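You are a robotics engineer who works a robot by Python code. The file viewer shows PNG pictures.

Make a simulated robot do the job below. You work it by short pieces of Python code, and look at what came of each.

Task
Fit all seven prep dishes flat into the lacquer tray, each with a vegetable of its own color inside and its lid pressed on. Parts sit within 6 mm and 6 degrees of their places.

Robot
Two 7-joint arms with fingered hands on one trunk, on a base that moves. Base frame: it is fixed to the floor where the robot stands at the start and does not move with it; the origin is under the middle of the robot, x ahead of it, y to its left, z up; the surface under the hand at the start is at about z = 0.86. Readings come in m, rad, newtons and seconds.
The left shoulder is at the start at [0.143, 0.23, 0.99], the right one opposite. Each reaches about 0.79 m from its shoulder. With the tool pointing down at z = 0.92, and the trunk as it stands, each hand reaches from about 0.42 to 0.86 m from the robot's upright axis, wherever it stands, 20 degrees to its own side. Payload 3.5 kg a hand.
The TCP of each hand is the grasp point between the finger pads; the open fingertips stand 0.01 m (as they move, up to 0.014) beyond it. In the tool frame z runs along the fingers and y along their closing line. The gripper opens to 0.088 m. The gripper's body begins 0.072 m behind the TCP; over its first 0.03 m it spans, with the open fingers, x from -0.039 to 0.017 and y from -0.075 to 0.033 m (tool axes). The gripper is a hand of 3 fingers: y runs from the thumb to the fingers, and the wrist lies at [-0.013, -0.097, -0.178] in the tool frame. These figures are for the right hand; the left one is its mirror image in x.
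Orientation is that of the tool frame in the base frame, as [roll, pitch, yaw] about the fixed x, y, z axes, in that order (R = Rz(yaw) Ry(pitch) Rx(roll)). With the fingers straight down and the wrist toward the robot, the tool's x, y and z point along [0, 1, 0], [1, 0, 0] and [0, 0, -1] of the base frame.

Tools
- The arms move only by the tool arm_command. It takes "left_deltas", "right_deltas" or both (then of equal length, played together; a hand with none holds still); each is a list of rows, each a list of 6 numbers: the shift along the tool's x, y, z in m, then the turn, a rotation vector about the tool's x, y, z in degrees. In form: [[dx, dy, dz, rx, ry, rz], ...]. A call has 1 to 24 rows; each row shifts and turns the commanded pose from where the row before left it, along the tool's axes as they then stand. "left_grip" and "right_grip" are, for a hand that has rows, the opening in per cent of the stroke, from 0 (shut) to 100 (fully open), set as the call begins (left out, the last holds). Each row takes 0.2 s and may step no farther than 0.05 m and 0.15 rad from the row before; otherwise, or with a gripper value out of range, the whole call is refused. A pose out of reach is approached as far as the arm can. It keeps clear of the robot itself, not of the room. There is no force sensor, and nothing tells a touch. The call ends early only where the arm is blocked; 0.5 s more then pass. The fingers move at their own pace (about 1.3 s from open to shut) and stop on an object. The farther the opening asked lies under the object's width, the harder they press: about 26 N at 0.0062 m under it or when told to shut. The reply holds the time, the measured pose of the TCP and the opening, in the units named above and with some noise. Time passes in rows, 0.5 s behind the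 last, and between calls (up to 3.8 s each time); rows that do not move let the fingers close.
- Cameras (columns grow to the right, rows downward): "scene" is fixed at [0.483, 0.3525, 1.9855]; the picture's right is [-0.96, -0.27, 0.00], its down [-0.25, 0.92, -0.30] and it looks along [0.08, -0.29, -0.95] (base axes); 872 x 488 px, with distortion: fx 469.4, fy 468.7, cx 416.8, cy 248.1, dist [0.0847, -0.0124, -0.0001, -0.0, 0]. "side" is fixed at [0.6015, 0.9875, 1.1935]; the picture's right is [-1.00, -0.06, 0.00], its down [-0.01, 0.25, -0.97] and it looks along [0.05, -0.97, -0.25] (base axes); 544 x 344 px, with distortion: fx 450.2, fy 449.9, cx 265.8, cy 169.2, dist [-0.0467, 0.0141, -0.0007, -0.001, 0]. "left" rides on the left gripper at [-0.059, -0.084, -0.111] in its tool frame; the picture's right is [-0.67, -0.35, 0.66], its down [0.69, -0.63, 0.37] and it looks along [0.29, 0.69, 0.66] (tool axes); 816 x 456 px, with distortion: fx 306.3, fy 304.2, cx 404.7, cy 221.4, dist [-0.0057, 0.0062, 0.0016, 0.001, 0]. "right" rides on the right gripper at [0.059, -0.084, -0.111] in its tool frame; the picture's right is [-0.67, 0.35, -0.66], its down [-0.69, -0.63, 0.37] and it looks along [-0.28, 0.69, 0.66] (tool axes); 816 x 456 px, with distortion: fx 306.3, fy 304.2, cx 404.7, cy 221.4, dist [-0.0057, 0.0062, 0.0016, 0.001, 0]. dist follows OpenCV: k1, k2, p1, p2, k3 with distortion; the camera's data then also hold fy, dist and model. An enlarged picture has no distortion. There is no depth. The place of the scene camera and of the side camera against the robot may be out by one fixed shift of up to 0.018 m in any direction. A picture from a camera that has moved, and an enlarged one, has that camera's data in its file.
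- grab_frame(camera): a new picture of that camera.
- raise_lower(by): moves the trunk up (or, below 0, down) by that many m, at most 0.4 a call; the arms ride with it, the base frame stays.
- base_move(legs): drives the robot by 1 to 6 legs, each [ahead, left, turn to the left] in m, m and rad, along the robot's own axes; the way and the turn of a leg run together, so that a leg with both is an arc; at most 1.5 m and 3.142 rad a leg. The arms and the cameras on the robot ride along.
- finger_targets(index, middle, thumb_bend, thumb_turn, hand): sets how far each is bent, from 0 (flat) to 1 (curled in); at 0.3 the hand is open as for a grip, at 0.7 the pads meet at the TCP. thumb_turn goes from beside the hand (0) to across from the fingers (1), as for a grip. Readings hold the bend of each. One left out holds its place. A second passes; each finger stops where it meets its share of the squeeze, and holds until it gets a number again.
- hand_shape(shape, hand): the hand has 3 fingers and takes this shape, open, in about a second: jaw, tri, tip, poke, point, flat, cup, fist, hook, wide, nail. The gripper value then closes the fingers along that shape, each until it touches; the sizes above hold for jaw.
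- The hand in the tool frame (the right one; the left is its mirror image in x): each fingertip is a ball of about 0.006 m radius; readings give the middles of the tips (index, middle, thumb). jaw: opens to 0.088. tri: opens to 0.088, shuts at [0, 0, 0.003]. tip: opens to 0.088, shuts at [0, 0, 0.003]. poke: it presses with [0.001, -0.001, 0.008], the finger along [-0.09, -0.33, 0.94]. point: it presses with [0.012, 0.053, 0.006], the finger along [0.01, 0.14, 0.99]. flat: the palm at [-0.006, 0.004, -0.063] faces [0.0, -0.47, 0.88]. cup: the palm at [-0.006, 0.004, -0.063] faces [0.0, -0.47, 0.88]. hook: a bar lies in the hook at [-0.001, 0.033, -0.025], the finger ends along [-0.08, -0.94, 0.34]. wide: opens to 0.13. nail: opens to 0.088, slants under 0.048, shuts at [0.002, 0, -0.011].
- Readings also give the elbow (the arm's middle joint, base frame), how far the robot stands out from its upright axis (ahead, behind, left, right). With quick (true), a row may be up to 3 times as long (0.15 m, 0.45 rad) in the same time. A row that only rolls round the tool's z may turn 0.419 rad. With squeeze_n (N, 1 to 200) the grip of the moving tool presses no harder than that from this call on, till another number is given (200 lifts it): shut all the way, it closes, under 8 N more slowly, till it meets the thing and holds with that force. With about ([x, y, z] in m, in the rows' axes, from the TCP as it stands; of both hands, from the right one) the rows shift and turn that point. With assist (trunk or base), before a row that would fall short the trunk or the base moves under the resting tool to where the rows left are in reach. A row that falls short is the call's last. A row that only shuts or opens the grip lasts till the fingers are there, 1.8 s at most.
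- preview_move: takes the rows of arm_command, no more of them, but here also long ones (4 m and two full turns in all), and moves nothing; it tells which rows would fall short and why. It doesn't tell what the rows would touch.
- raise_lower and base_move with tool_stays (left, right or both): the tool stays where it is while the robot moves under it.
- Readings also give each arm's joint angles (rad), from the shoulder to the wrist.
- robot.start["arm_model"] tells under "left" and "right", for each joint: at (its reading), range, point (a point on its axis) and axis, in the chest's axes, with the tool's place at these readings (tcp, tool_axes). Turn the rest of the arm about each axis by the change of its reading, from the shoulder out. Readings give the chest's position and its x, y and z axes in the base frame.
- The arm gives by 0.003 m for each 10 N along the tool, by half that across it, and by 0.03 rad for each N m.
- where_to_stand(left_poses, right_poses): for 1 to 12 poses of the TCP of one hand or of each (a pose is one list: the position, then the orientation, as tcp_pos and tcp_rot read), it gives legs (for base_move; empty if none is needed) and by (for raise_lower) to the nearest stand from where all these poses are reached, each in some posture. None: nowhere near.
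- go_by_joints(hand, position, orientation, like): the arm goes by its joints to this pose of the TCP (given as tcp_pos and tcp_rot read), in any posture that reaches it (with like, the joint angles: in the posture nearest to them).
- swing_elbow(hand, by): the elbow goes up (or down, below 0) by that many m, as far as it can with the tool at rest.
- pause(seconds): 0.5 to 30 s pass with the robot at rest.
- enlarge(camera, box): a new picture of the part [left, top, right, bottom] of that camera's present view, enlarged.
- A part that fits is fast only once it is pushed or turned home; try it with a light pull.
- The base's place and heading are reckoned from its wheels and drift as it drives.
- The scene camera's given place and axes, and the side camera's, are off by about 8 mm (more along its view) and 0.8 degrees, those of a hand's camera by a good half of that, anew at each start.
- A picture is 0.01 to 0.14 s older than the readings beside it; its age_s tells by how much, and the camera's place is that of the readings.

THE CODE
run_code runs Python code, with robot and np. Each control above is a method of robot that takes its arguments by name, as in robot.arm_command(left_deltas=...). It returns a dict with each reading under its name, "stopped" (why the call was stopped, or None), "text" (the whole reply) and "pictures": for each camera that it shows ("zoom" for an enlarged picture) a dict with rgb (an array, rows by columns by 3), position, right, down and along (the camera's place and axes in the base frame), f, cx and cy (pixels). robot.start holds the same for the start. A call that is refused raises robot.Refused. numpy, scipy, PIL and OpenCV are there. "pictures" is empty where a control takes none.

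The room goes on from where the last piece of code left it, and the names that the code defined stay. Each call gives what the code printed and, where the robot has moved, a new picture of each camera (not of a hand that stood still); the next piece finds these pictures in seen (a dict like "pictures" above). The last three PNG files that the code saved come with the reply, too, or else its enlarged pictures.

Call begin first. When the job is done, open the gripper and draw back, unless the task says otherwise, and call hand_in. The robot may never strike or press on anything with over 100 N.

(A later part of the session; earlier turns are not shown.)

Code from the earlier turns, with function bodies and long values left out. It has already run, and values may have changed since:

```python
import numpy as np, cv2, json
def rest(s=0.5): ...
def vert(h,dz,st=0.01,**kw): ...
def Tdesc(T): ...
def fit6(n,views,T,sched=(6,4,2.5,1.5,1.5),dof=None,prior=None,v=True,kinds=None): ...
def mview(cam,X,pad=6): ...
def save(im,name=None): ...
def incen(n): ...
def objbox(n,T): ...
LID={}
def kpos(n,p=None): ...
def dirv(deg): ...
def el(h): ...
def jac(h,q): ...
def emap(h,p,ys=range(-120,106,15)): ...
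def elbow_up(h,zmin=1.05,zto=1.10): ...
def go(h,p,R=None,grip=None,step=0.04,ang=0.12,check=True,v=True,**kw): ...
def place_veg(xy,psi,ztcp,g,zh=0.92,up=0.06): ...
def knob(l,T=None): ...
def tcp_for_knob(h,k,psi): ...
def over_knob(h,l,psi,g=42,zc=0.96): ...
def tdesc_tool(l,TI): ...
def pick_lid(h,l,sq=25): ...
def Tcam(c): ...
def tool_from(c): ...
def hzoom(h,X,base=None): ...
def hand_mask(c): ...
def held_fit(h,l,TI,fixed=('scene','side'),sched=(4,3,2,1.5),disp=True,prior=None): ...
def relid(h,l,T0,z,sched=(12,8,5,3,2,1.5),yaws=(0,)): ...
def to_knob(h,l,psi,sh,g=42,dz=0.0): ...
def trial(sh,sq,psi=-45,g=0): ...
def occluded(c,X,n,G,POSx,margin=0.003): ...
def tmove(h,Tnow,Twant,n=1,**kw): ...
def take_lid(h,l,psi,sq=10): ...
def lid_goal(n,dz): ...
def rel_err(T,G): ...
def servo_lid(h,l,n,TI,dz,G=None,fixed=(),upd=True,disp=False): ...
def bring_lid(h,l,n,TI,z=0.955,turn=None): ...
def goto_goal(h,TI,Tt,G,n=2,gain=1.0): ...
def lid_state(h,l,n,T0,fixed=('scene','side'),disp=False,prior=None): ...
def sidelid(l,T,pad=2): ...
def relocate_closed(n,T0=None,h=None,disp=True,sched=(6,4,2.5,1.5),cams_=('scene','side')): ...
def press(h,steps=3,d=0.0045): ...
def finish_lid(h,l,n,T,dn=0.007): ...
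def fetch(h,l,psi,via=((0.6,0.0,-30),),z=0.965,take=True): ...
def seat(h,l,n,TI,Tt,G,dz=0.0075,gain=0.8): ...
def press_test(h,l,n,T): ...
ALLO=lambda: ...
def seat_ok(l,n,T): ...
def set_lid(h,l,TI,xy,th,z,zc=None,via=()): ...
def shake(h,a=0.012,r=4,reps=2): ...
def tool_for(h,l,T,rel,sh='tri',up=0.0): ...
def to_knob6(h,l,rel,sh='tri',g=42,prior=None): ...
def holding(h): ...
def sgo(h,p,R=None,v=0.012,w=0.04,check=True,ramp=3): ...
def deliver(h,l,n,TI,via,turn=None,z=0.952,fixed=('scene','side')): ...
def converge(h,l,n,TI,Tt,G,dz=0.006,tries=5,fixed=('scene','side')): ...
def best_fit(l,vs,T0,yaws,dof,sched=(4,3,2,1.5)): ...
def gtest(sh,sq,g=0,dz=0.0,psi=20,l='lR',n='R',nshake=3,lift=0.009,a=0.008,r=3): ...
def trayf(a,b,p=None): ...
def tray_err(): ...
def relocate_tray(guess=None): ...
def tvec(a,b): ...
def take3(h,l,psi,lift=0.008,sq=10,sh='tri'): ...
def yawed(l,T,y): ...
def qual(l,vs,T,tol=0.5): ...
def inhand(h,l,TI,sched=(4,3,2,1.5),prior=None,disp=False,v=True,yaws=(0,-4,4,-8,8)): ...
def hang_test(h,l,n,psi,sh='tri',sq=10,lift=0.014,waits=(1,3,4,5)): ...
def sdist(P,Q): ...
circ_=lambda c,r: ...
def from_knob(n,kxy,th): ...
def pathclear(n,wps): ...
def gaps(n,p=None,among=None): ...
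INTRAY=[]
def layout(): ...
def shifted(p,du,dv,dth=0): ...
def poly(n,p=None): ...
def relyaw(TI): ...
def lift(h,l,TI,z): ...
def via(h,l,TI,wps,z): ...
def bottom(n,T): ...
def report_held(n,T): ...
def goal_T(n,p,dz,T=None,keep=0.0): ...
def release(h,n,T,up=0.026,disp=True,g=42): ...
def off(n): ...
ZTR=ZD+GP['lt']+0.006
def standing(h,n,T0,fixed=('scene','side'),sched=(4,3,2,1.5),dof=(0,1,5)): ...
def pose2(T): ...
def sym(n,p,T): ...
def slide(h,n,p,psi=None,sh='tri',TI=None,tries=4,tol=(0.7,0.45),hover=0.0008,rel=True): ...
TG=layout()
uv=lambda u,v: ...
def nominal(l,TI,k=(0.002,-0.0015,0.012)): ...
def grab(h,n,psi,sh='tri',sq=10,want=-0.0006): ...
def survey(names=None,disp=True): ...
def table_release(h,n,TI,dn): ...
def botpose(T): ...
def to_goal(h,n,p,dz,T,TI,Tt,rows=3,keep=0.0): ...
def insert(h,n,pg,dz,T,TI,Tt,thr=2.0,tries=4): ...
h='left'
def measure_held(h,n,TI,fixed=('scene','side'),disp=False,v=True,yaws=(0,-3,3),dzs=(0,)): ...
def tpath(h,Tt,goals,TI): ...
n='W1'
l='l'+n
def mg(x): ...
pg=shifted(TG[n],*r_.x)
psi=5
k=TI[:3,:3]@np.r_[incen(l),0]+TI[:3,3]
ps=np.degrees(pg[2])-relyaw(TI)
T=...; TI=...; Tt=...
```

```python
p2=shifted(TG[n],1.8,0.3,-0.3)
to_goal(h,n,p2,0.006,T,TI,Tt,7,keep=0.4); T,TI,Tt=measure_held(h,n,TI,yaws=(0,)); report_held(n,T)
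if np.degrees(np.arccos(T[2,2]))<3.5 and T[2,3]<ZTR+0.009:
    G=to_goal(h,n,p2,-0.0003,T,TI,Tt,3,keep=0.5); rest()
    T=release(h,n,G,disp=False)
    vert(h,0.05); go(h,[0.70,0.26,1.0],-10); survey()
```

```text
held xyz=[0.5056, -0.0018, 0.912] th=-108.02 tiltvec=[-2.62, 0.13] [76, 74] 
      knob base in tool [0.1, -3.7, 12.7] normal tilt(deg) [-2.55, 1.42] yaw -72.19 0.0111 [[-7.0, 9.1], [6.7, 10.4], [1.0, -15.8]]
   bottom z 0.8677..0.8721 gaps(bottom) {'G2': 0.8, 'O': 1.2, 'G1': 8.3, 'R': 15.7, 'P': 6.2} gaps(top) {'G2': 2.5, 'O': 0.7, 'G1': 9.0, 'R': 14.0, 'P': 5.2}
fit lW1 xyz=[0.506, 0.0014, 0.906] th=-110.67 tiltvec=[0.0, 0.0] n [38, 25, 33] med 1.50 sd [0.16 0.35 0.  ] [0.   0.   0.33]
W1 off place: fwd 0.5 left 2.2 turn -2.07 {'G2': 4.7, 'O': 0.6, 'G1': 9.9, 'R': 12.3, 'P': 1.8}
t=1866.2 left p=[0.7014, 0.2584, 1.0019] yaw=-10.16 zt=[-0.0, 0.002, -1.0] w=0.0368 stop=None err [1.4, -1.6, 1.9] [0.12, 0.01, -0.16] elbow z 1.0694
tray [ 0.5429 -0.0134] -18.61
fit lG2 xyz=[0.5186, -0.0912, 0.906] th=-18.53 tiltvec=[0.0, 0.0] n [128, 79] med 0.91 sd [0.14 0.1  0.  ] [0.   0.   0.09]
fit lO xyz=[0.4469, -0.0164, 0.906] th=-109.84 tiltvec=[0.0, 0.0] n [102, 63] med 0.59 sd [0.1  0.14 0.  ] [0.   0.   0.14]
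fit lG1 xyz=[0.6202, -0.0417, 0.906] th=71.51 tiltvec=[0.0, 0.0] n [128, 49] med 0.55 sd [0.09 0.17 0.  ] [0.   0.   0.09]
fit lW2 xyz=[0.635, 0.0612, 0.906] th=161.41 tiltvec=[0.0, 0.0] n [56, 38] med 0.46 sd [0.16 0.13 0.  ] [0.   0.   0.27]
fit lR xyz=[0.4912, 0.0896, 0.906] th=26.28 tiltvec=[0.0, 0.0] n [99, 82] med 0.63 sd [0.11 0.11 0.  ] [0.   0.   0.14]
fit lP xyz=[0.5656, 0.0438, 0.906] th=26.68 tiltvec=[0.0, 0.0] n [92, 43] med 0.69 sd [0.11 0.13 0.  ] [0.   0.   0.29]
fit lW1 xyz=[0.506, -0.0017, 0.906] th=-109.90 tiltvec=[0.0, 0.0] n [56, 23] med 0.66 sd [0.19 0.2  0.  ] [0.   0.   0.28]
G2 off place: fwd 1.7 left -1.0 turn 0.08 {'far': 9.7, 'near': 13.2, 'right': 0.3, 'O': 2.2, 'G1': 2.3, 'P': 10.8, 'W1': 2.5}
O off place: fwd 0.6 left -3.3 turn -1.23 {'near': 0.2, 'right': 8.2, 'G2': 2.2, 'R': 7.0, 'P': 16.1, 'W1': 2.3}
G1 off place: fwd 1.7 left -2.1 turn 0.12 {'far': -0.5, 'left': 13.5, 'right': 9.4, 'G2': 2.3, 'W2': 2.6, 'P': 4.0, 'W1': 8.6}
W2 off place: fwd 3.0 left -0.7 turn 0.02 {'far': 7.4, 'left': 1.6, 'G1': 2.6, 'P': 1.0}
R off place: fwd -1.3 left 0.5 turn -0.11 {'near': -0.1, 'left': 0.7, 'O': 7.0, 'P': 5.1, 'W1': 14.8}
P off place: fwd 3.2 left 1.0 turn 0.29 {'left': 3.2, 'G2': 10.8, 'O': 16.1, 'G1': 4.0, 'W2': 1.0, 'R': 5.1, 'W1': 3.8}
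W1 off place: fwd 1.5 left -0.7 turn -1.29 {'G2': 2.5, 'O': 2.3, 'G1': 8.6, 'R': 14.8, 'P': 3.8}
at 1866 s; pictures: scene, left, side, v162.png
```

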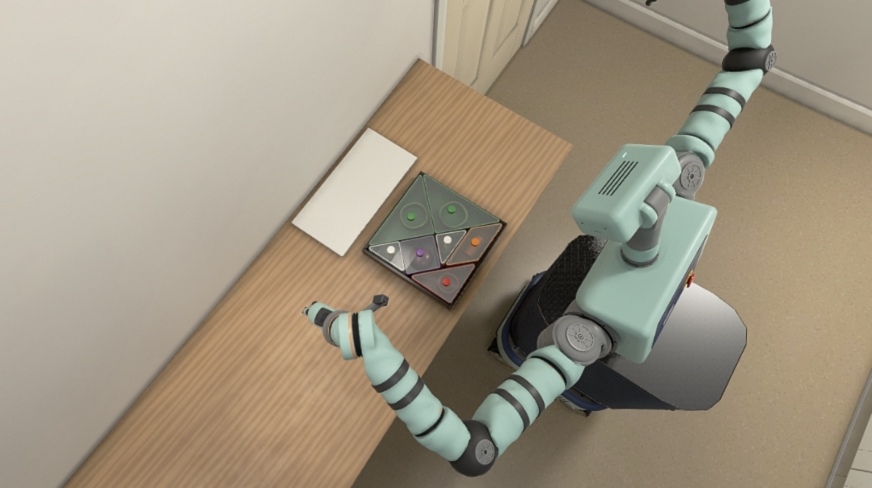

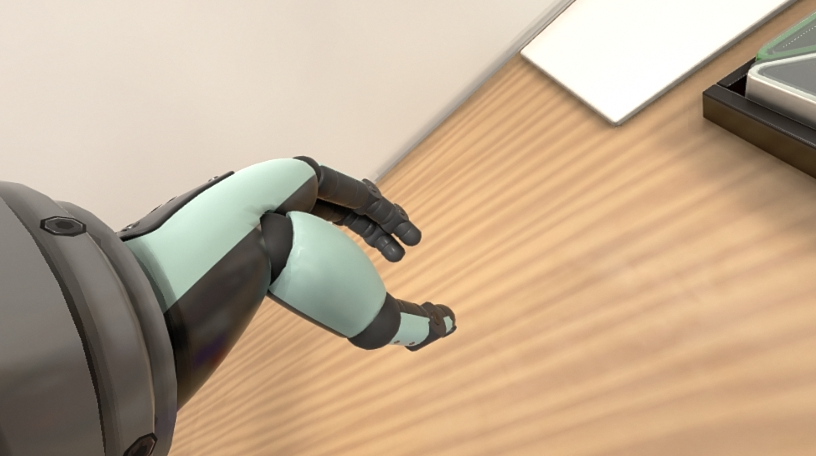

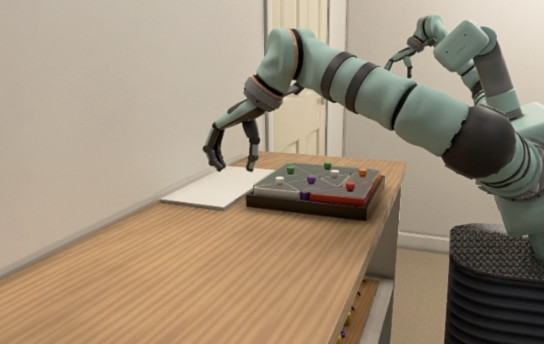

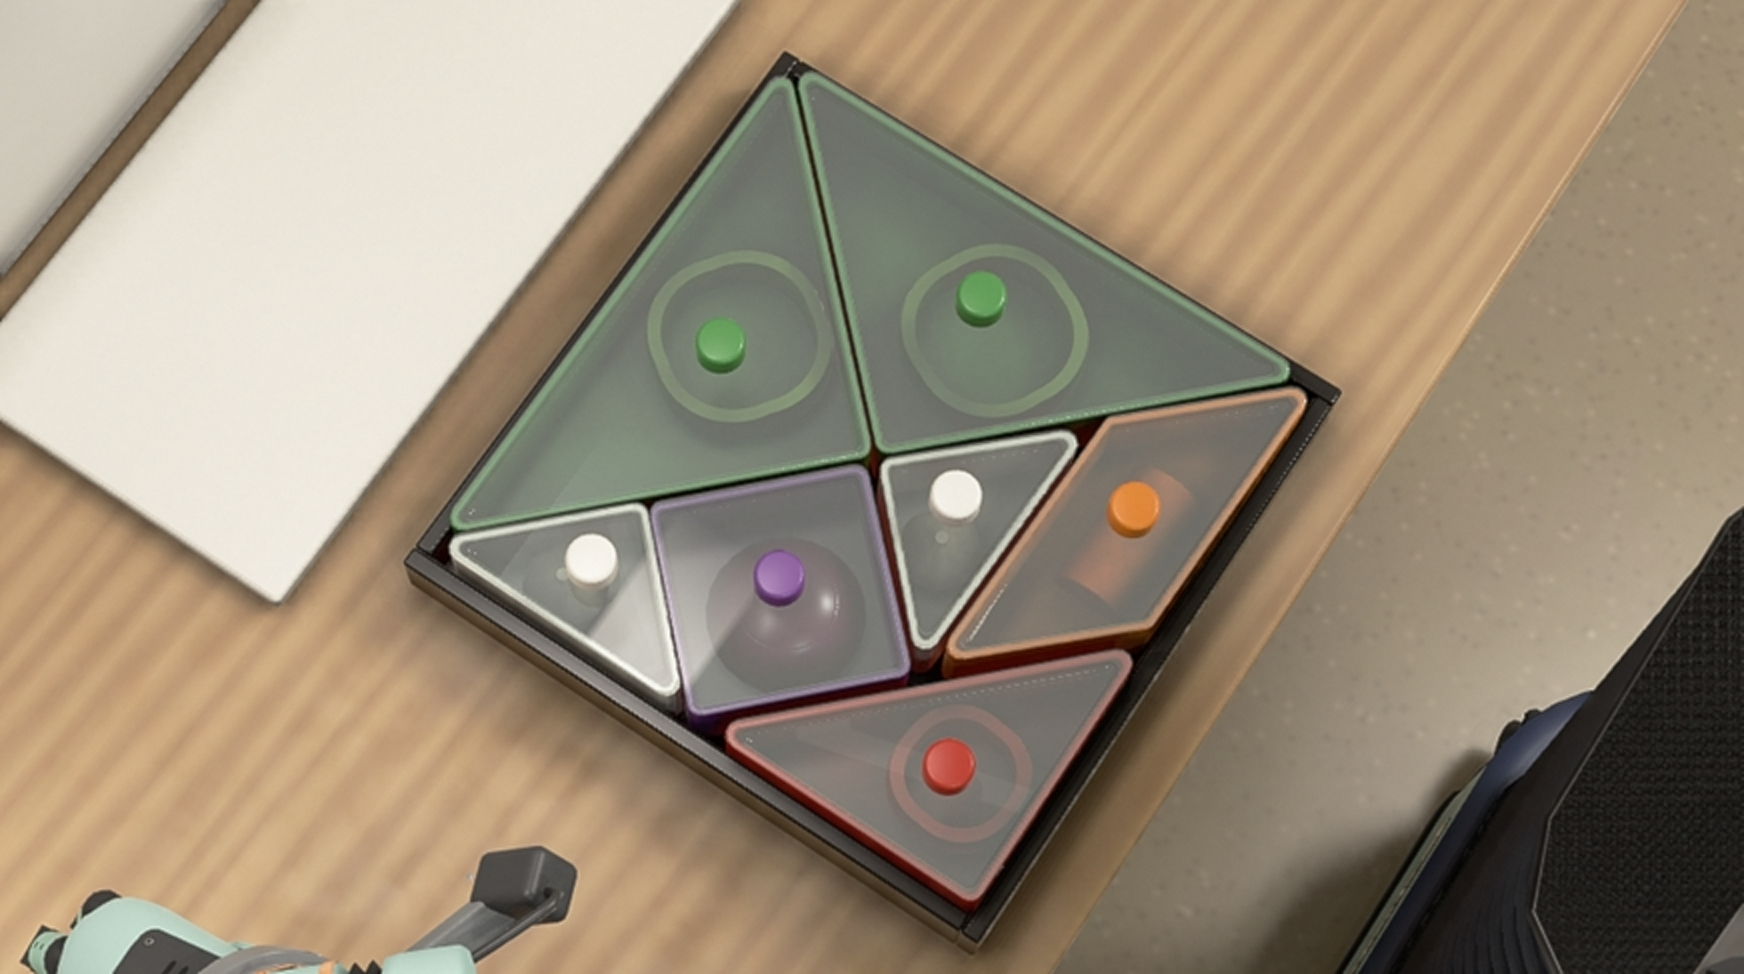

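```python
n='O'; l='l'+n
print(emap(h,[*kpos(n),0.918]),'| hi',emap(h,[*kpos(n),0.98]))
psi=-75
go(h,[0.58,0.13,1.0],-50); go(h,[*tcp_for_knob(h,knob(l),psi),0.975],psi); elbow_up(h,1.08,1.11); print(el(h))
print({k:float(v) for k,v in gaps(n,shifted(TG[n],0.5,0)).items()})
```

```text
-120:1.11 -105:1.12 -90:1.12 -75:1.12 -60:1.06 0:1.12 15:1.19 | hi -120:1.03 -105:1.12 -90:1.12 -75:1.12 -60:1.12 -45:1.12 -30:1.12 -15:1.14 0:1.16 15:1.20
t=1868.6 left p=[0.5814, 0.1297, 0.9965] yaw=-50.03 zt=[0.002, -0.001, -1.0] w=0.0368 stop=None err [1.4, -0.3, -3.5] [-0.08, -0.14, -0.03] elbow z 1.0719
t=1870.8 left p=[0.4475, -0.0171, 0.9784] yaw=-75.13 zt=[0.004, -0.001, -1.0] w=0.0368 stop=None err [-0.2, 0.1, 3.4] [-0.03, -0.24, -0.13] elbow z 1.0887
elbow=[0.4209, 0.3612, 1.0887] q=[2.126, 1.562, -1.056, 2.281, 2.361, -1.358, 0.721]
{'near': 1.6, 'right': 10.9, 'G2': 4.5, 'R': 4.1, 'P': 14.6, 'W1': 2.2}
at 1871 s; pictures: scene, left, side
```

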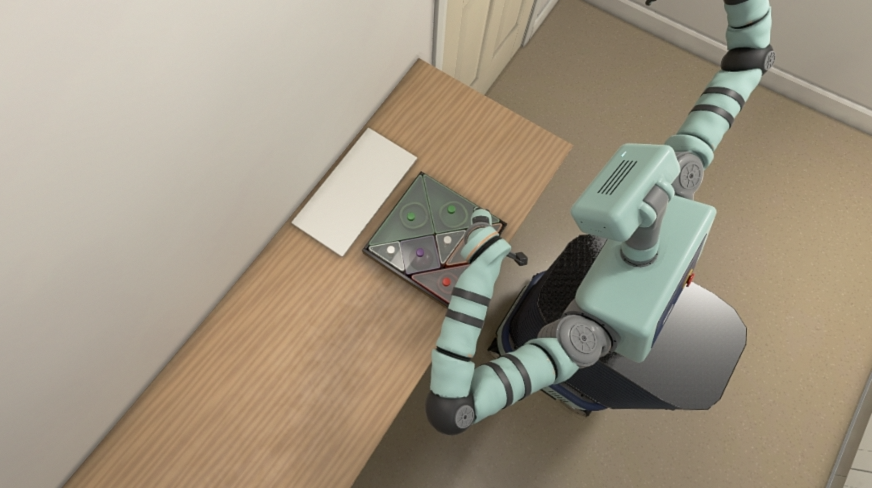

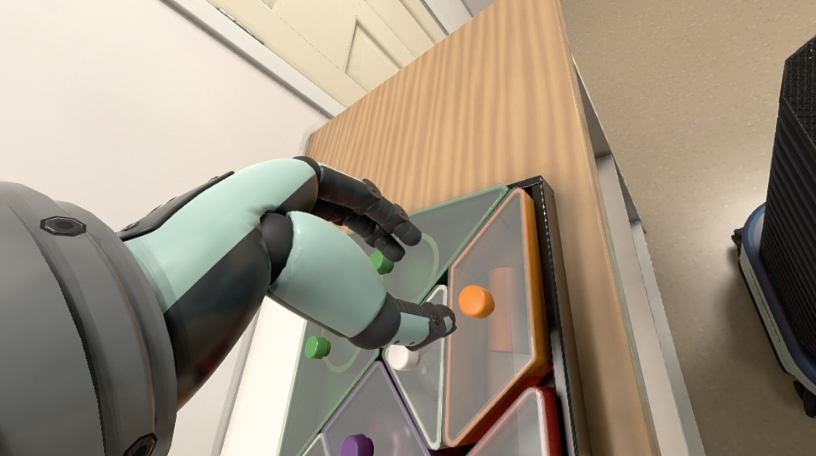

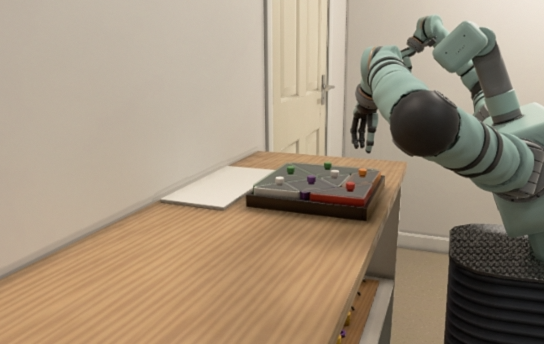

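```python
T=slide(h,n,shifted(TG[n],0.3,0.0),psi,tries=2,hover=0.0003)
vert(h,0.05); go(h,[0.58,0.13,1.0],-50,v=False); go(h,[0.70,0.26,1.0],-10); survey()
```

```text
last correction [-0.9  0.2  1. ]
    knob base in tool [-0.2, -0.3, 12.1] normal tilt(deg) [0.05, 0.07] yaw -34.58 q 58 0 [[-7.2, 23.9], [7.3, 23.5], [0.2, -24.5]] 0.0368
    knob base in tool [-0.0, -0.2, 12.0] normal tilt(deg) [-0.43, -0.04] yaw -34.48 q 45 0 [[-7.4, 11.9], [7.1, 15.2], [-0.3, -11.0]] 0.0127
  slide 0 err [ 1.3 -3.8] -1.2 z -3.0 tilt [ 4.7 -0.6] {'near': 1.2, 'right': 7.6, 'G2': 1.1, 'R': 8.1, 'P': 15.8, 'W1': 1.3}
  slide 1 err [0.1 1.3] 0.99 z 0.9 tilt [0.  0.1] {'near': 1.1, 'right': 11.8, 'G2': 4.5, 'R': 2.0, 'P': 14.6, 'W1': 1.9}
  slide 2 err [-0.6  0.8] -0.65 z 0.8 tilt [0.  0.1] {'near': 0.1, 'right': 12.0, 'G2': 5.6, 'R': 3.3, 'P': 14.2, 'W1': 3.1}
fit lO xyz=[0.4477, -0.0121, 0.906] th=-109.20 tiltvec=[0.0, 0.0] n [83, 21, 77] med 0.56 sd [0.13 0.2  0.  ] [0.   0.   0.12]
O off place: fwd -0.1 left 1.1 turn -0.59 {'near': 0.4, 'right': 12.2, 'G2': 5.7, 'R': 3.3, 'P': 13.9, 'W1': 2.9}
t=1891.0 left p=[0.7012, 0.2638, 1.0006] yaw=-9.58 zt=[0.007, 0.007, -1.0] w=0.0368 stop=None err [1.2, 3.8, 0.6] [0.4, -0.39, 0.42] elbow z 1.0726
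tray [ 0.5429 -0.0134] -18.6
fit lG2 xyz=[0.5186, -0.0912, 0.906] th=-18.52 tiltvec=[0.0, 0.0] n [128, 80] med 0.91 sd [0.14 0.1  0.  ] [0.  0.  0.1]
fit lO xyz=[0.4471, -0.0133, 0.906] th=-109.30 tiltvec=[0.0, 0.0] n [102, 80] med 0.54 sd [0.1  0.15 0.  ] [0.   0.   0.12]
fit lG1 xyz=[0.6202, -0.0416, 0.906] th=71.51 tiltvec=[0.0, 0.0] n [128, 53] med 0.59 sd [0.09 0.16 0.  ] [0.   0.   0.09]
fit lW2 xyz=[0.635, 0.0612, 0.906] th=161.41 tiltvec=[0.0, 0.0] n [56, 36] med 0.46 sd [0.16 0.13 0.  ] [0.   0.   0.27]
fit lR xyz=[0.4913, 0.0896, 0.906] th=26.33 tiltvec=[0.0, 0.0] n [99, 82] med 0.64 sd [0.11 0.11 0.  ] [0.   0.   0.14]
fit lP xyz=[0.5656, 0.0438, 0.906] th=26.68 tiltvec=[0.0, 0.0] n [92, 42] med 0.70 sd [0.11 0.13 0.  ] [0.   0.   0.29]
fit lW1 xyz=[0.5055, -0.0019, 0.906] th=-109.84 tiltvec=[0.0, 0.0] n [56, 32] med 0.38 sd [0.19 0.23 0.  ] [0.   0.   0.26]
G2 off place: fwd 1.8 left -1.0 turn 0.09 {'far': 9.6, 'near': 13.2, 'right': 0.2, 'O': 4.9, 'G1': 2.2, 'P': 10.8, 'W1': 2.5}
O off place: fwd -0.2 left -0.3 turn -0.69 {'near': 0.1, 'right': 11.0, 'G2': 4.9, 'R': 4.0, 'P': 14.9, 'W1': 2.7}
G1 off place: fwd 1.7 left -2.1 turn 0.12 {'far': -0.5, 'left': 13.5, 'right': 9.4, 'G2': 2.2, 'W2': 2.6, 'P': 4.0, 'W1': 8.9}
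W2 off place: fwd 3.0 left -0.7 turn 0.02 {'far': 7.4, 'left': 1.7, 'G1': 2.6, 'P': 1.0}
R off place: fwd -1.2 left 0.5 turn -0.07 {'near': 0.0, 'left': 0.8, 'O': 4.0, 'P': 5.1, 'W1': 14.7}
P off place: fwd 3.2 left 1.0 turn 0.28 {'left': 3.2, 'G2': 10.8, 'O': 14.9, 'G1': 4.0, 'W2': 1.0, 'R': 5.1, 'W1': 4.4}
W1 off place: fwd 1.2 left -1.1 turn -1.23 {'G2': 2.5, 'O': 2.7, 'G1': 8.9, 'R': 14.7, 'P': 4.4}
at 1891 s; pictures: scene, left, side, v163.png
```

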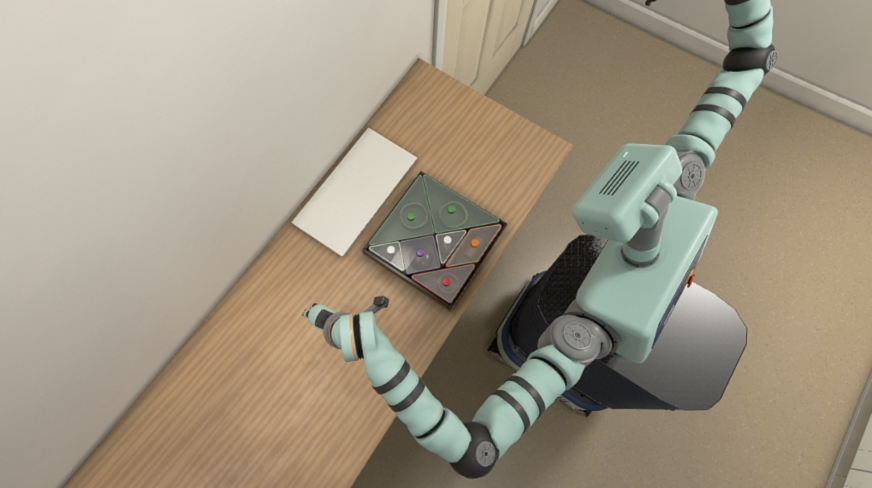

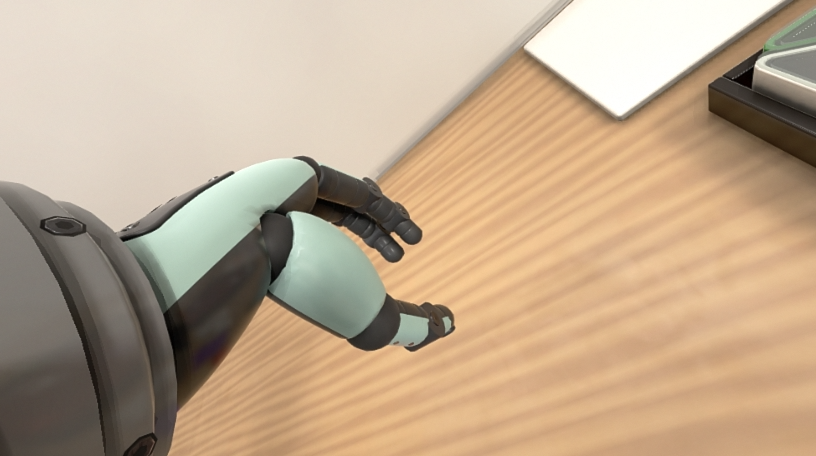

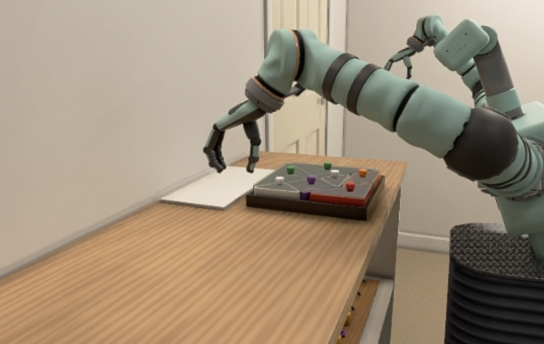

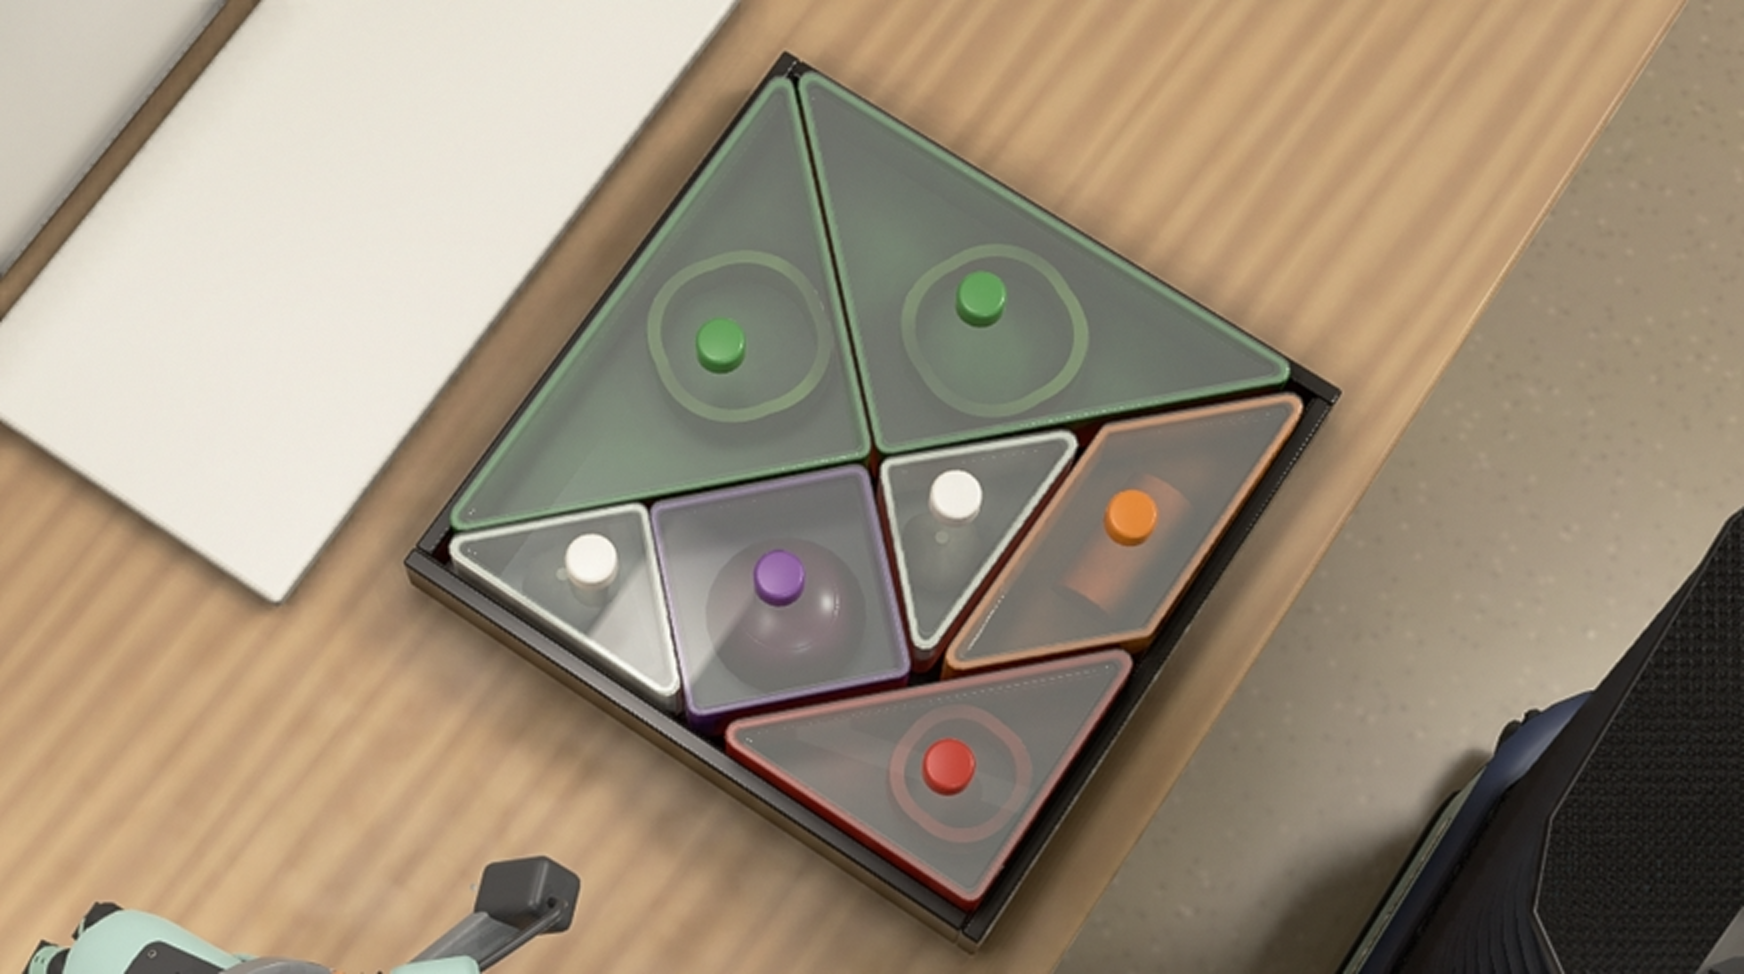

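```python
for n,psi,d in [('P',-30,(0.0,-0.2)),('W2',-10,(0.3,-0.3))]:
    l='l'+n
    go(h,[*tcp_for_knob(h,knob(l),psi),0.975],psi,v=False); elbow_up(h,1.08,1.11); print(el(h))
    T=slide(h,n,shifted(TG[n],*d),psi,tries=2,hover=0.0003); vert(h,0.04)
go(h,[0.70,0.26,1.0],-10); survey()
```

```text
elbow 1.079 -> 1.108
elbow=[0.3993, 0.3743, 1.1083] q=[2.386, 1.632, -1.492, 2.143, 2.061, -1.497, 1.316]
last correction [-1.9  1.5  1. ]
    knob base in tool [-0.1, -0.3, 11.5] normal tilt(deg) [0.08, -0.08] yaw 56.56 q 67 0 [[-7.2, 24.7], [7.7, 25.5], [0.9, -25.4]] 0.0369
    knob base in tool [0.7, -1.7, 10.8] normal tilt(deg) [-0.66, 0.68] yaw 55.90 q 44 0 [[-7.0, 9.3], [9.5, 14.1], [-0.3, -11.8]] 0.0118
  slide 0 err [1.8 3.3] 0.1 z 0.4 tilt [-1.7  0.8] {'left': 1.1, 'G2': 12.7, 'O': 15.5, 'G1': 6.5, 'W2': 0.6, 'R': 2.7, 'W1': 4.9}
  slide 1 err [1.8 0.9] 1.95 z 0.2 tilt [-2.2  1. ] {'left': 3.5, 'G2': 10.6, 'O': 12.7, 'G1': 3.8, 'W2': 1.1, 'R': 3.6, 'W1': 2.4}
  slide 2 err [-0.5  0.9] 0.29 z 0.6 tilt [-1.4  1.4] {'left': 3.5, 'G2': 10.5, 'O': 12.0, 'G1': 6.4, 'W2': 3.8, 'R': 2.7, 'W1': 1.5}
fit lP xyz=[0.5618, 0.0438, 0.906] th=26.81 tiltvec=[0.0, 0.0] n [64, 26, 52] med 1.00 sd [0.14 0.15 0.  ] [0.   0.   0.33]
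P off place: fwd -0.3 left -0.2 turn 0.41 {'left': 4.4, 'G2': 9.6, 'O': 11.5, 'G1': 5.6, 'W2': 4.2, 'R': 3.4, 'W1': 1.0}
elbow=[0.4185, 0.3455, 1.1125] q=[2.405, 1.518, -1.595, 1.925, 1.97, -1.618, 1.564]
last correction [ 0.1 -1.2  0.3]
    knob base in tool [0.0, -1.4, 11.4] normal tilt(deg) [0.33, -0.24] yaw 171.13 q 37 0 [[-7.5, 24.2], [6.1, 24.0], [0.1, -25.9]] 0.0369
    knob base in tool [-0.8, -1.7, 11.1] normal tilt(deg) [0.32, -0.24] yaw 171.18 q 37 0 [[-7.7, 25.2], [6.1, 24.0], [0.1, -25.9]] 0.0374
    knob base in tool [-0.9, -3.9, 12.0] normal tilt(deg) [1.95, 0.03] yaw 169.90 q 22 0 [[-7.6, 7.4], [6.3, 10.7], [-0.4, -16.0]] 0.011
  slide 0 err [0.2 0.1] 0.02 z -0.1 tilt [ 0.  -0.3] {'far': 9.9, 'left': 1.1, 'G1': 4.8, 'P': 2.8}
fit lW2 xyz=[0.6332, 0.0623, 0.906] th=161.27 tiltvec=[0.0, 0.0] n [47, 21, 32] med 0.50 sd [0.22 0.14 0.  ] [0.   0.   0.28]
W2 off place: fwd 1.0 left -0.2 turn -0.13 {'far': 9.3, 'left': 1.1, 'G1': 4.3, 'P': 3.1}
t=1928.4 left p=[0.699, 0.2595, 0.998] yaw=-10.16 zt=[-0.002, -0.001, -1.0] w=0.0368 stop=None err [-1.0, -0.5, -2.0] [-0.04, 0.1, -0.16] elbow z 1.0813
tray [ 0.5429 -0.0134] -18.6
fit lG2 xyz=[0.5186, -0.0912, 0.906] th=-18.51 tiltvec=[0.0, 0.0] n [128, 78] med 0.91 sd [0.14 0.1  0.  ] [0.  0.  0.1]
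fit lO xyz=[0.4471, -0.0132, 0.906] th=-109.26 tiltvec=[0.0, 0.0] n [102, 79] med 0.54 sd [0.1  0.15 0.  ] [0.   0.   0.12]
fit lG1 xyz=[0.6202, -0.0416, 0.906] th=71.51 tiltvec=[0.0, 0.0] n [128, 48] med 0.52 sd [0.08 0.17 0.  ] [0.   0.   0.08]
fit lW2 xyz=[0.633, 0.0623, 0.906] th=161.29 tiltvec=[0.0, 0.0] n [56, 40] med 0.85 sd [0.24 0.13 0.  ] [0.   0.   0.32]
fit lR xyz=[0.4913, 0.0896, 0.906] th=26.31 tiltvec=[0.0, 0.0] n [99, 80] med 0.62 sd [0.11 0.11 0.  ] [0.   0.   0.14]
fit lP xyz=[0.5617, 0.0435, 0.906] th=26.41 tiltvec=[0.0, 0.0] n [85, 43] med 0.73 sd [0.12 0.13 0.  ] [0.   0.   0.31]
fit lW1 xyz=[0.5053, -0.002, 0.906] th=-109.32 tiltvec=[0.0, 0.0] n [56, 28] med 0.45 sd [0.18 0.22 0.  ] [0.   0.   0.28]
G2 off place: fwd 1.8 left -1.0 turn 0.09 {'far': 9.6, 'near': 13.2, 'right': 0.3, 'O': 4.9, 'G1': 2.3, 'P': 9.3, 'W1': 2.7}
O off place: fwd -0.2 left -0.2 turn -0.66 {'near': 0.1, 'right': 11.0, 'G2': 4.9, 'R': 4.0, 'P': 11.4, 'W1': 2.9}
G1 off place: fwd 1.7 left -2.1 turn 0.11 {'far': -0.5, 'left': 13.5, 'right': 9.4, 'G2': 2.3, 'W2': 4.5, 'P': 5.4, 'W1': 9.1}
W2 off place: fwd 0.8 left -0.3 turn -0.11 {'far': 9.6, 'left': 1.2, 'G1': 4.5, 'P': 3.4}
R off place: fwd -1.2 left 0.5 turn -0.09 {'near': -0.0, 'left': 0.7, 'O': 4.0, 'P': 3.8, 'W1': 14.5}
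P off place: fwd -0.3 left -0.6 turn 0.01 {'left': 4.8, 'G2': 9.3, 'O': 11.4, 'G1': 5.4, 'W2': 3.4, 'R': 3.8, 'W1': 1.6}
W1 off place: fwd 1.0 left -1.3 turn -0.71 {'G2': 2.7, 'O': 2.9, 'G1': 9.1, 'R': 14.5, 'P': 1.6}
at 1928 s; pictures: scene, side, v164.png
```

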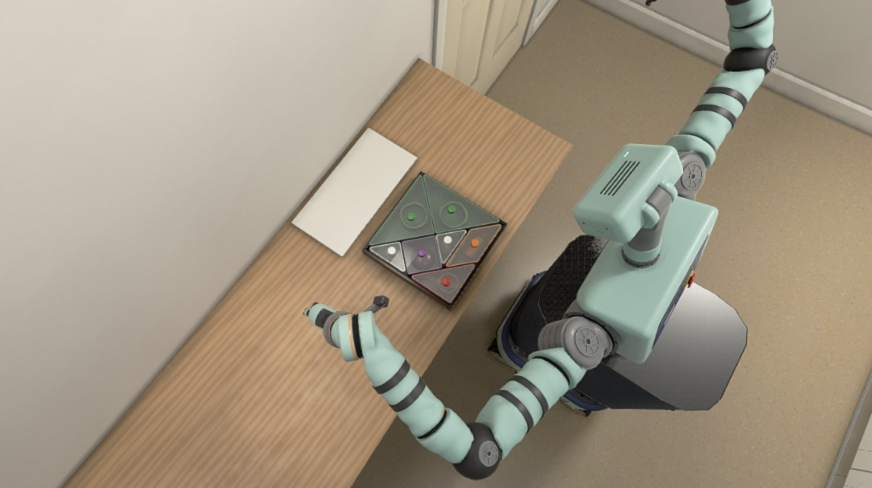

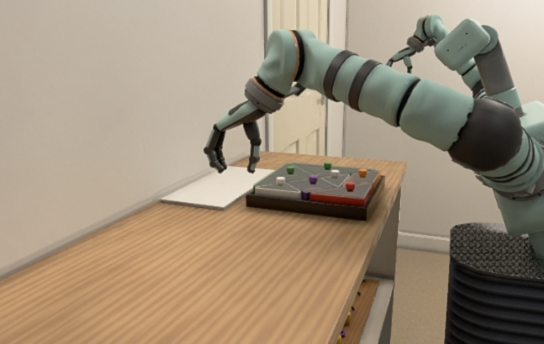

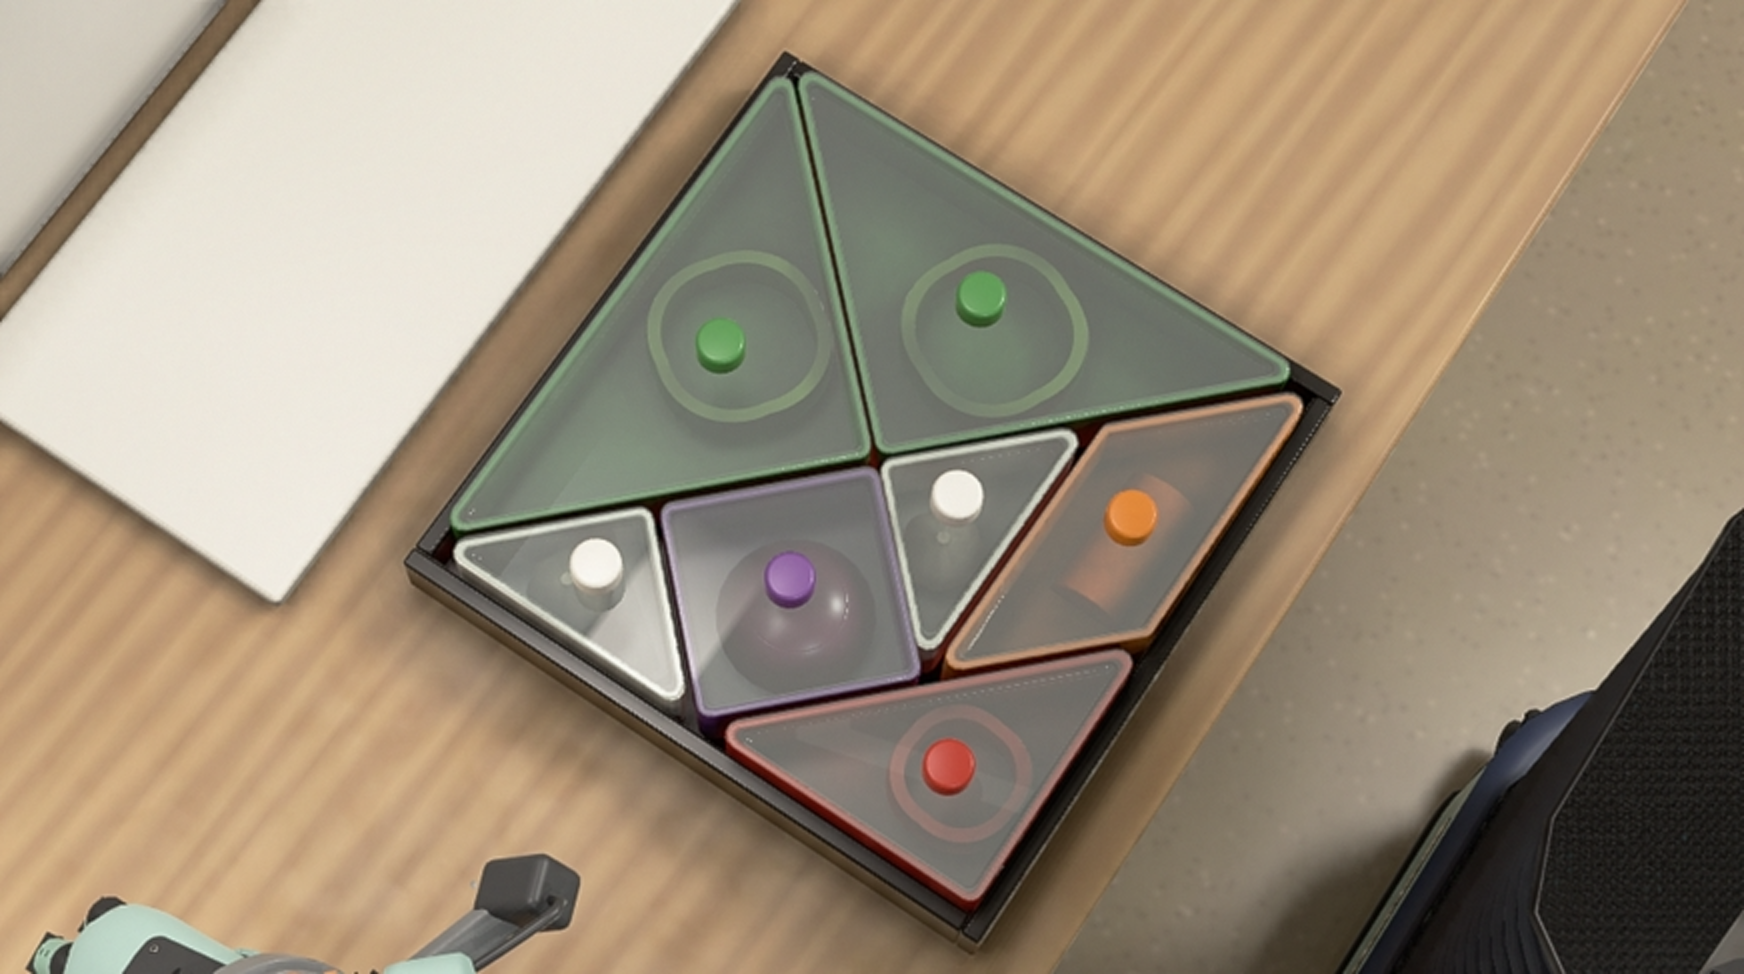

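```python
n='G1'; l='l'+n; psi=-18
print(emap(h,[*kpos(n),0.918],[-45,-30,-18,0]))
go(h,[*tcp_for_knob(h,knob(l),psi),0.975],psi,v=False); elbow_up(h,1.08,1.11); print(el(h))
T=slide(h,n,shifted(TG[n],0.0,-0.2),psi,tries=2,hover=0.0003); vert(h,0.05)
go(h,[0.70,0.26,1.0],-10); survey()
for n in INTRAY:
    l='l'+n; vs=[mview(k,objbox(l,LID[l]),8) for k in ('scene','side')]
    T=fit6(l,vs,LID[l],sched=(3,2,1.5),prior=[0.003]*3+[0.04]*3,v=False); print(n,Tdesc(T))
z=robot.enlarge(camera='side',box=[238,140,392,237])['pictures']['zoom']['rgb']; save(cv2.resize(z,None,fx=2.5,fy=2.5,interpolation=cv2.INTER_CUBIC))
```

```text
-45:1.12 -30:1.12 -18:1.12 0:1.13
elbow=[0.4448, 0.2837, 1.1344] q=[2.445, 1.281, -1.602, 1.866, 1.984, -1.574, 1.614]
last correction [-0.4  0.3  0.7]
    knob base in tool [-1.2, -0.6, 11.6] normal tilt(deg) [0.03, 0.1] yaw 89.37 q 66 0 [[-7.4, 23.8], [6.5, 25.1], [0.5, -25.0]] 0.0368
    knob base in tool [-0.8, -0.7, 10.7] normal tilt(deg) [0.12, -2.57] yaw 89.62 q 58 0 [[-6.8, 10.7], [7.1, 12.1], [0.0, -13.4]] 0.0126
  slide 0 err [ 0.1 -1. ] 0.11 z -1.1 tilt [-1.5  0.9] {'far': 1.1, 'left': 12.6, 'right': 10.3, 'G2': 1.8, 'W2': 2.6, 'P': 3.6, 'W1': 7.5}
  slide 1 err [ 0.5 -0.4] -0.2 z 0.2 tilt [2.2 1.2] {'far': 0.5, 'left': 12.2, 'right': 10.7, 'G2': 2.2, 'W2': 2.9, 'P': 3.4, 'W1': 8.1}
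fit lG1 xyz=[0.6193, -0.0392, 0.906] th=71.61 tiltvec=[0.0, 0.0] n [95, 59, 50] med 0.87 sd [0.11 0.17 0.  ] [0.   0.   0.09]
G1 off place: fwd 0.1 left -0.1 turn 0.22 {'far': 0.9, 'left': 11.4, 'right': 11.4, 'G2': 2.5, 'W2': 1.7, 'P': 2.8, 'W1': 7.6}
t=1950.8 left p=[0.7023, 0.2614, 1.0001] yaw=-10.21 zt=[0.0, -0.0, -1.0] w=0.0372 stop=None err [2.3, 1.4, 0.1] [-0.0, -0.02, -0.21] elbow z 1.0798
tray [ 0.5429 -0.0134] -18.6
fit lG2 xyz=[0.5185, -0.0912, 0.906] th=-18.51 tiltvec=[0.0, 0.0] n [128, 80] med 0.78 sd [0.13 0.1  0.  ] [0.   0.   0.09]
fit lO xyz=[0.4471, -0.0132, 0.906] th=-109.26 tiltvec=[0.0, 0.0] n [102, 79] med 0.52 sd [0.1  0.15 0.  ] [0.   0.   0.12]
fit lG1 xyz=[0.6189, -0.0404, 0.906] th=71.73 tiltvec=[0.0, 0.0] n [128, 50] med 0.56 sd [0.08 0.14 0.  ] [0.   0.   0.08]
fit lW2 xyz=[0.6331, 0.0623, 0.906] th=161.36 tiltvec=[0.0, 0.0] n [56, 40] med 0.76 sd [0.24 0.13 0.  ] [0.  0.  0.3]
fit lR xyz=[0.4913, 0.0896, 0.906] th=26.31 tiltvec=[0.0, 0.0] n [99, 81] med 0.62 sd [0.12 0.11 0.  ] [0.   0.   0.14]
fit lP xyz=[0.5618, 0.0436, 0.906] th=26.48 tiltvec=[0.0, 0.0] n [86, 40] med 0.74 sd [0.12 0.13 0.  ] [0.   0.   0.31]
fit lW1 xyz=[0.5053, -0.002, 0.906] th=-109.31 tiltvec=[0.0, 0.0] n [56, 28] med 0.44 sd [0.18 0.22 0.  ] [0.   0.   0.27]
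G2 off place: fwd 1.7 left -1.0 turn 0.08 {'far': 9.7, 'near': 13.2, 'right': 0.3, 'O': 4.9, 'G1': 1.6, 'P': 9.4, 'W1': 2.7}
O off place: fwd -0.2 left -0.2 turn -0.66 {'near': 0.1, 'right': 11.0, 'G2': 4.9, 'R': 4.0, 'P': 11.5, 'W1': 2.9}
G1 off place: fwd 0.1 left -1.4 turn 0.32 {'far': 0.7, 'left': 12.6, 'right': 10.2, 'G2': 1.6, 'W2': 2.5, 'P': 3.8, 'W1': 7.5}
W2 off place: fwd 0.8 left -0.2 turn -0.04 {'far': 9.5, 'left': 1.1, 'G1': 2.5, 'P': 3.3}
R off place: fwd -1.2 left 0.5 turn -0.10 {'near': -0.0, 'left': 0.7, 'O': 4.0, 'P': 3.7, 'W1': 14.5}
P off place: fwd -0.2 left -0.4 turn 0.07 {'left': 4.6, 'G2': 9.4, 'O': 11.5, 'G1': 3.8, 'W2': 3.3, 'R': 3.7, 'W1': 1.7}
W1 off place: fwd 1.0 left -1.3 turn -0.71 {'G2': 2.7, 'O': 2.9, 'G1': 7.5, 'R': 14.5, 'P': 1.7}
G2 xyz=[0.5185, -0.091, 0.9062] th=-18.46 tiltvec=[-0.47, 0.06]
O xyz=[0.4471, -0.0128, 0.9066] th=-109.17 tiltvec=[-0.19, -0.2]
G1 xyz=[0.6188, -0.04, 0.9066] th=71.67 tiltvec=[-0.01, -0.26]
W2 xyz=[0.6326, 0.0625, 0.9064] th=161.27 tiltvec=[-1.94, 0.64]
R xyz=[0.4912, 0.0898, 0.9066] th=26.27 tiltvec=[-0.34, -0.0]
P xyz=[0.5616, 0.044, 0.9067] th=26.52 tiltvec=[-1.62, -1.52]
W1 xyz=[0.5055, -0.0015, 0.9063] th=-109.50 tiltvec=[-1.42, -1.67]
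at 1951 s; pictures: scene, side, v165.png, v166.png
```

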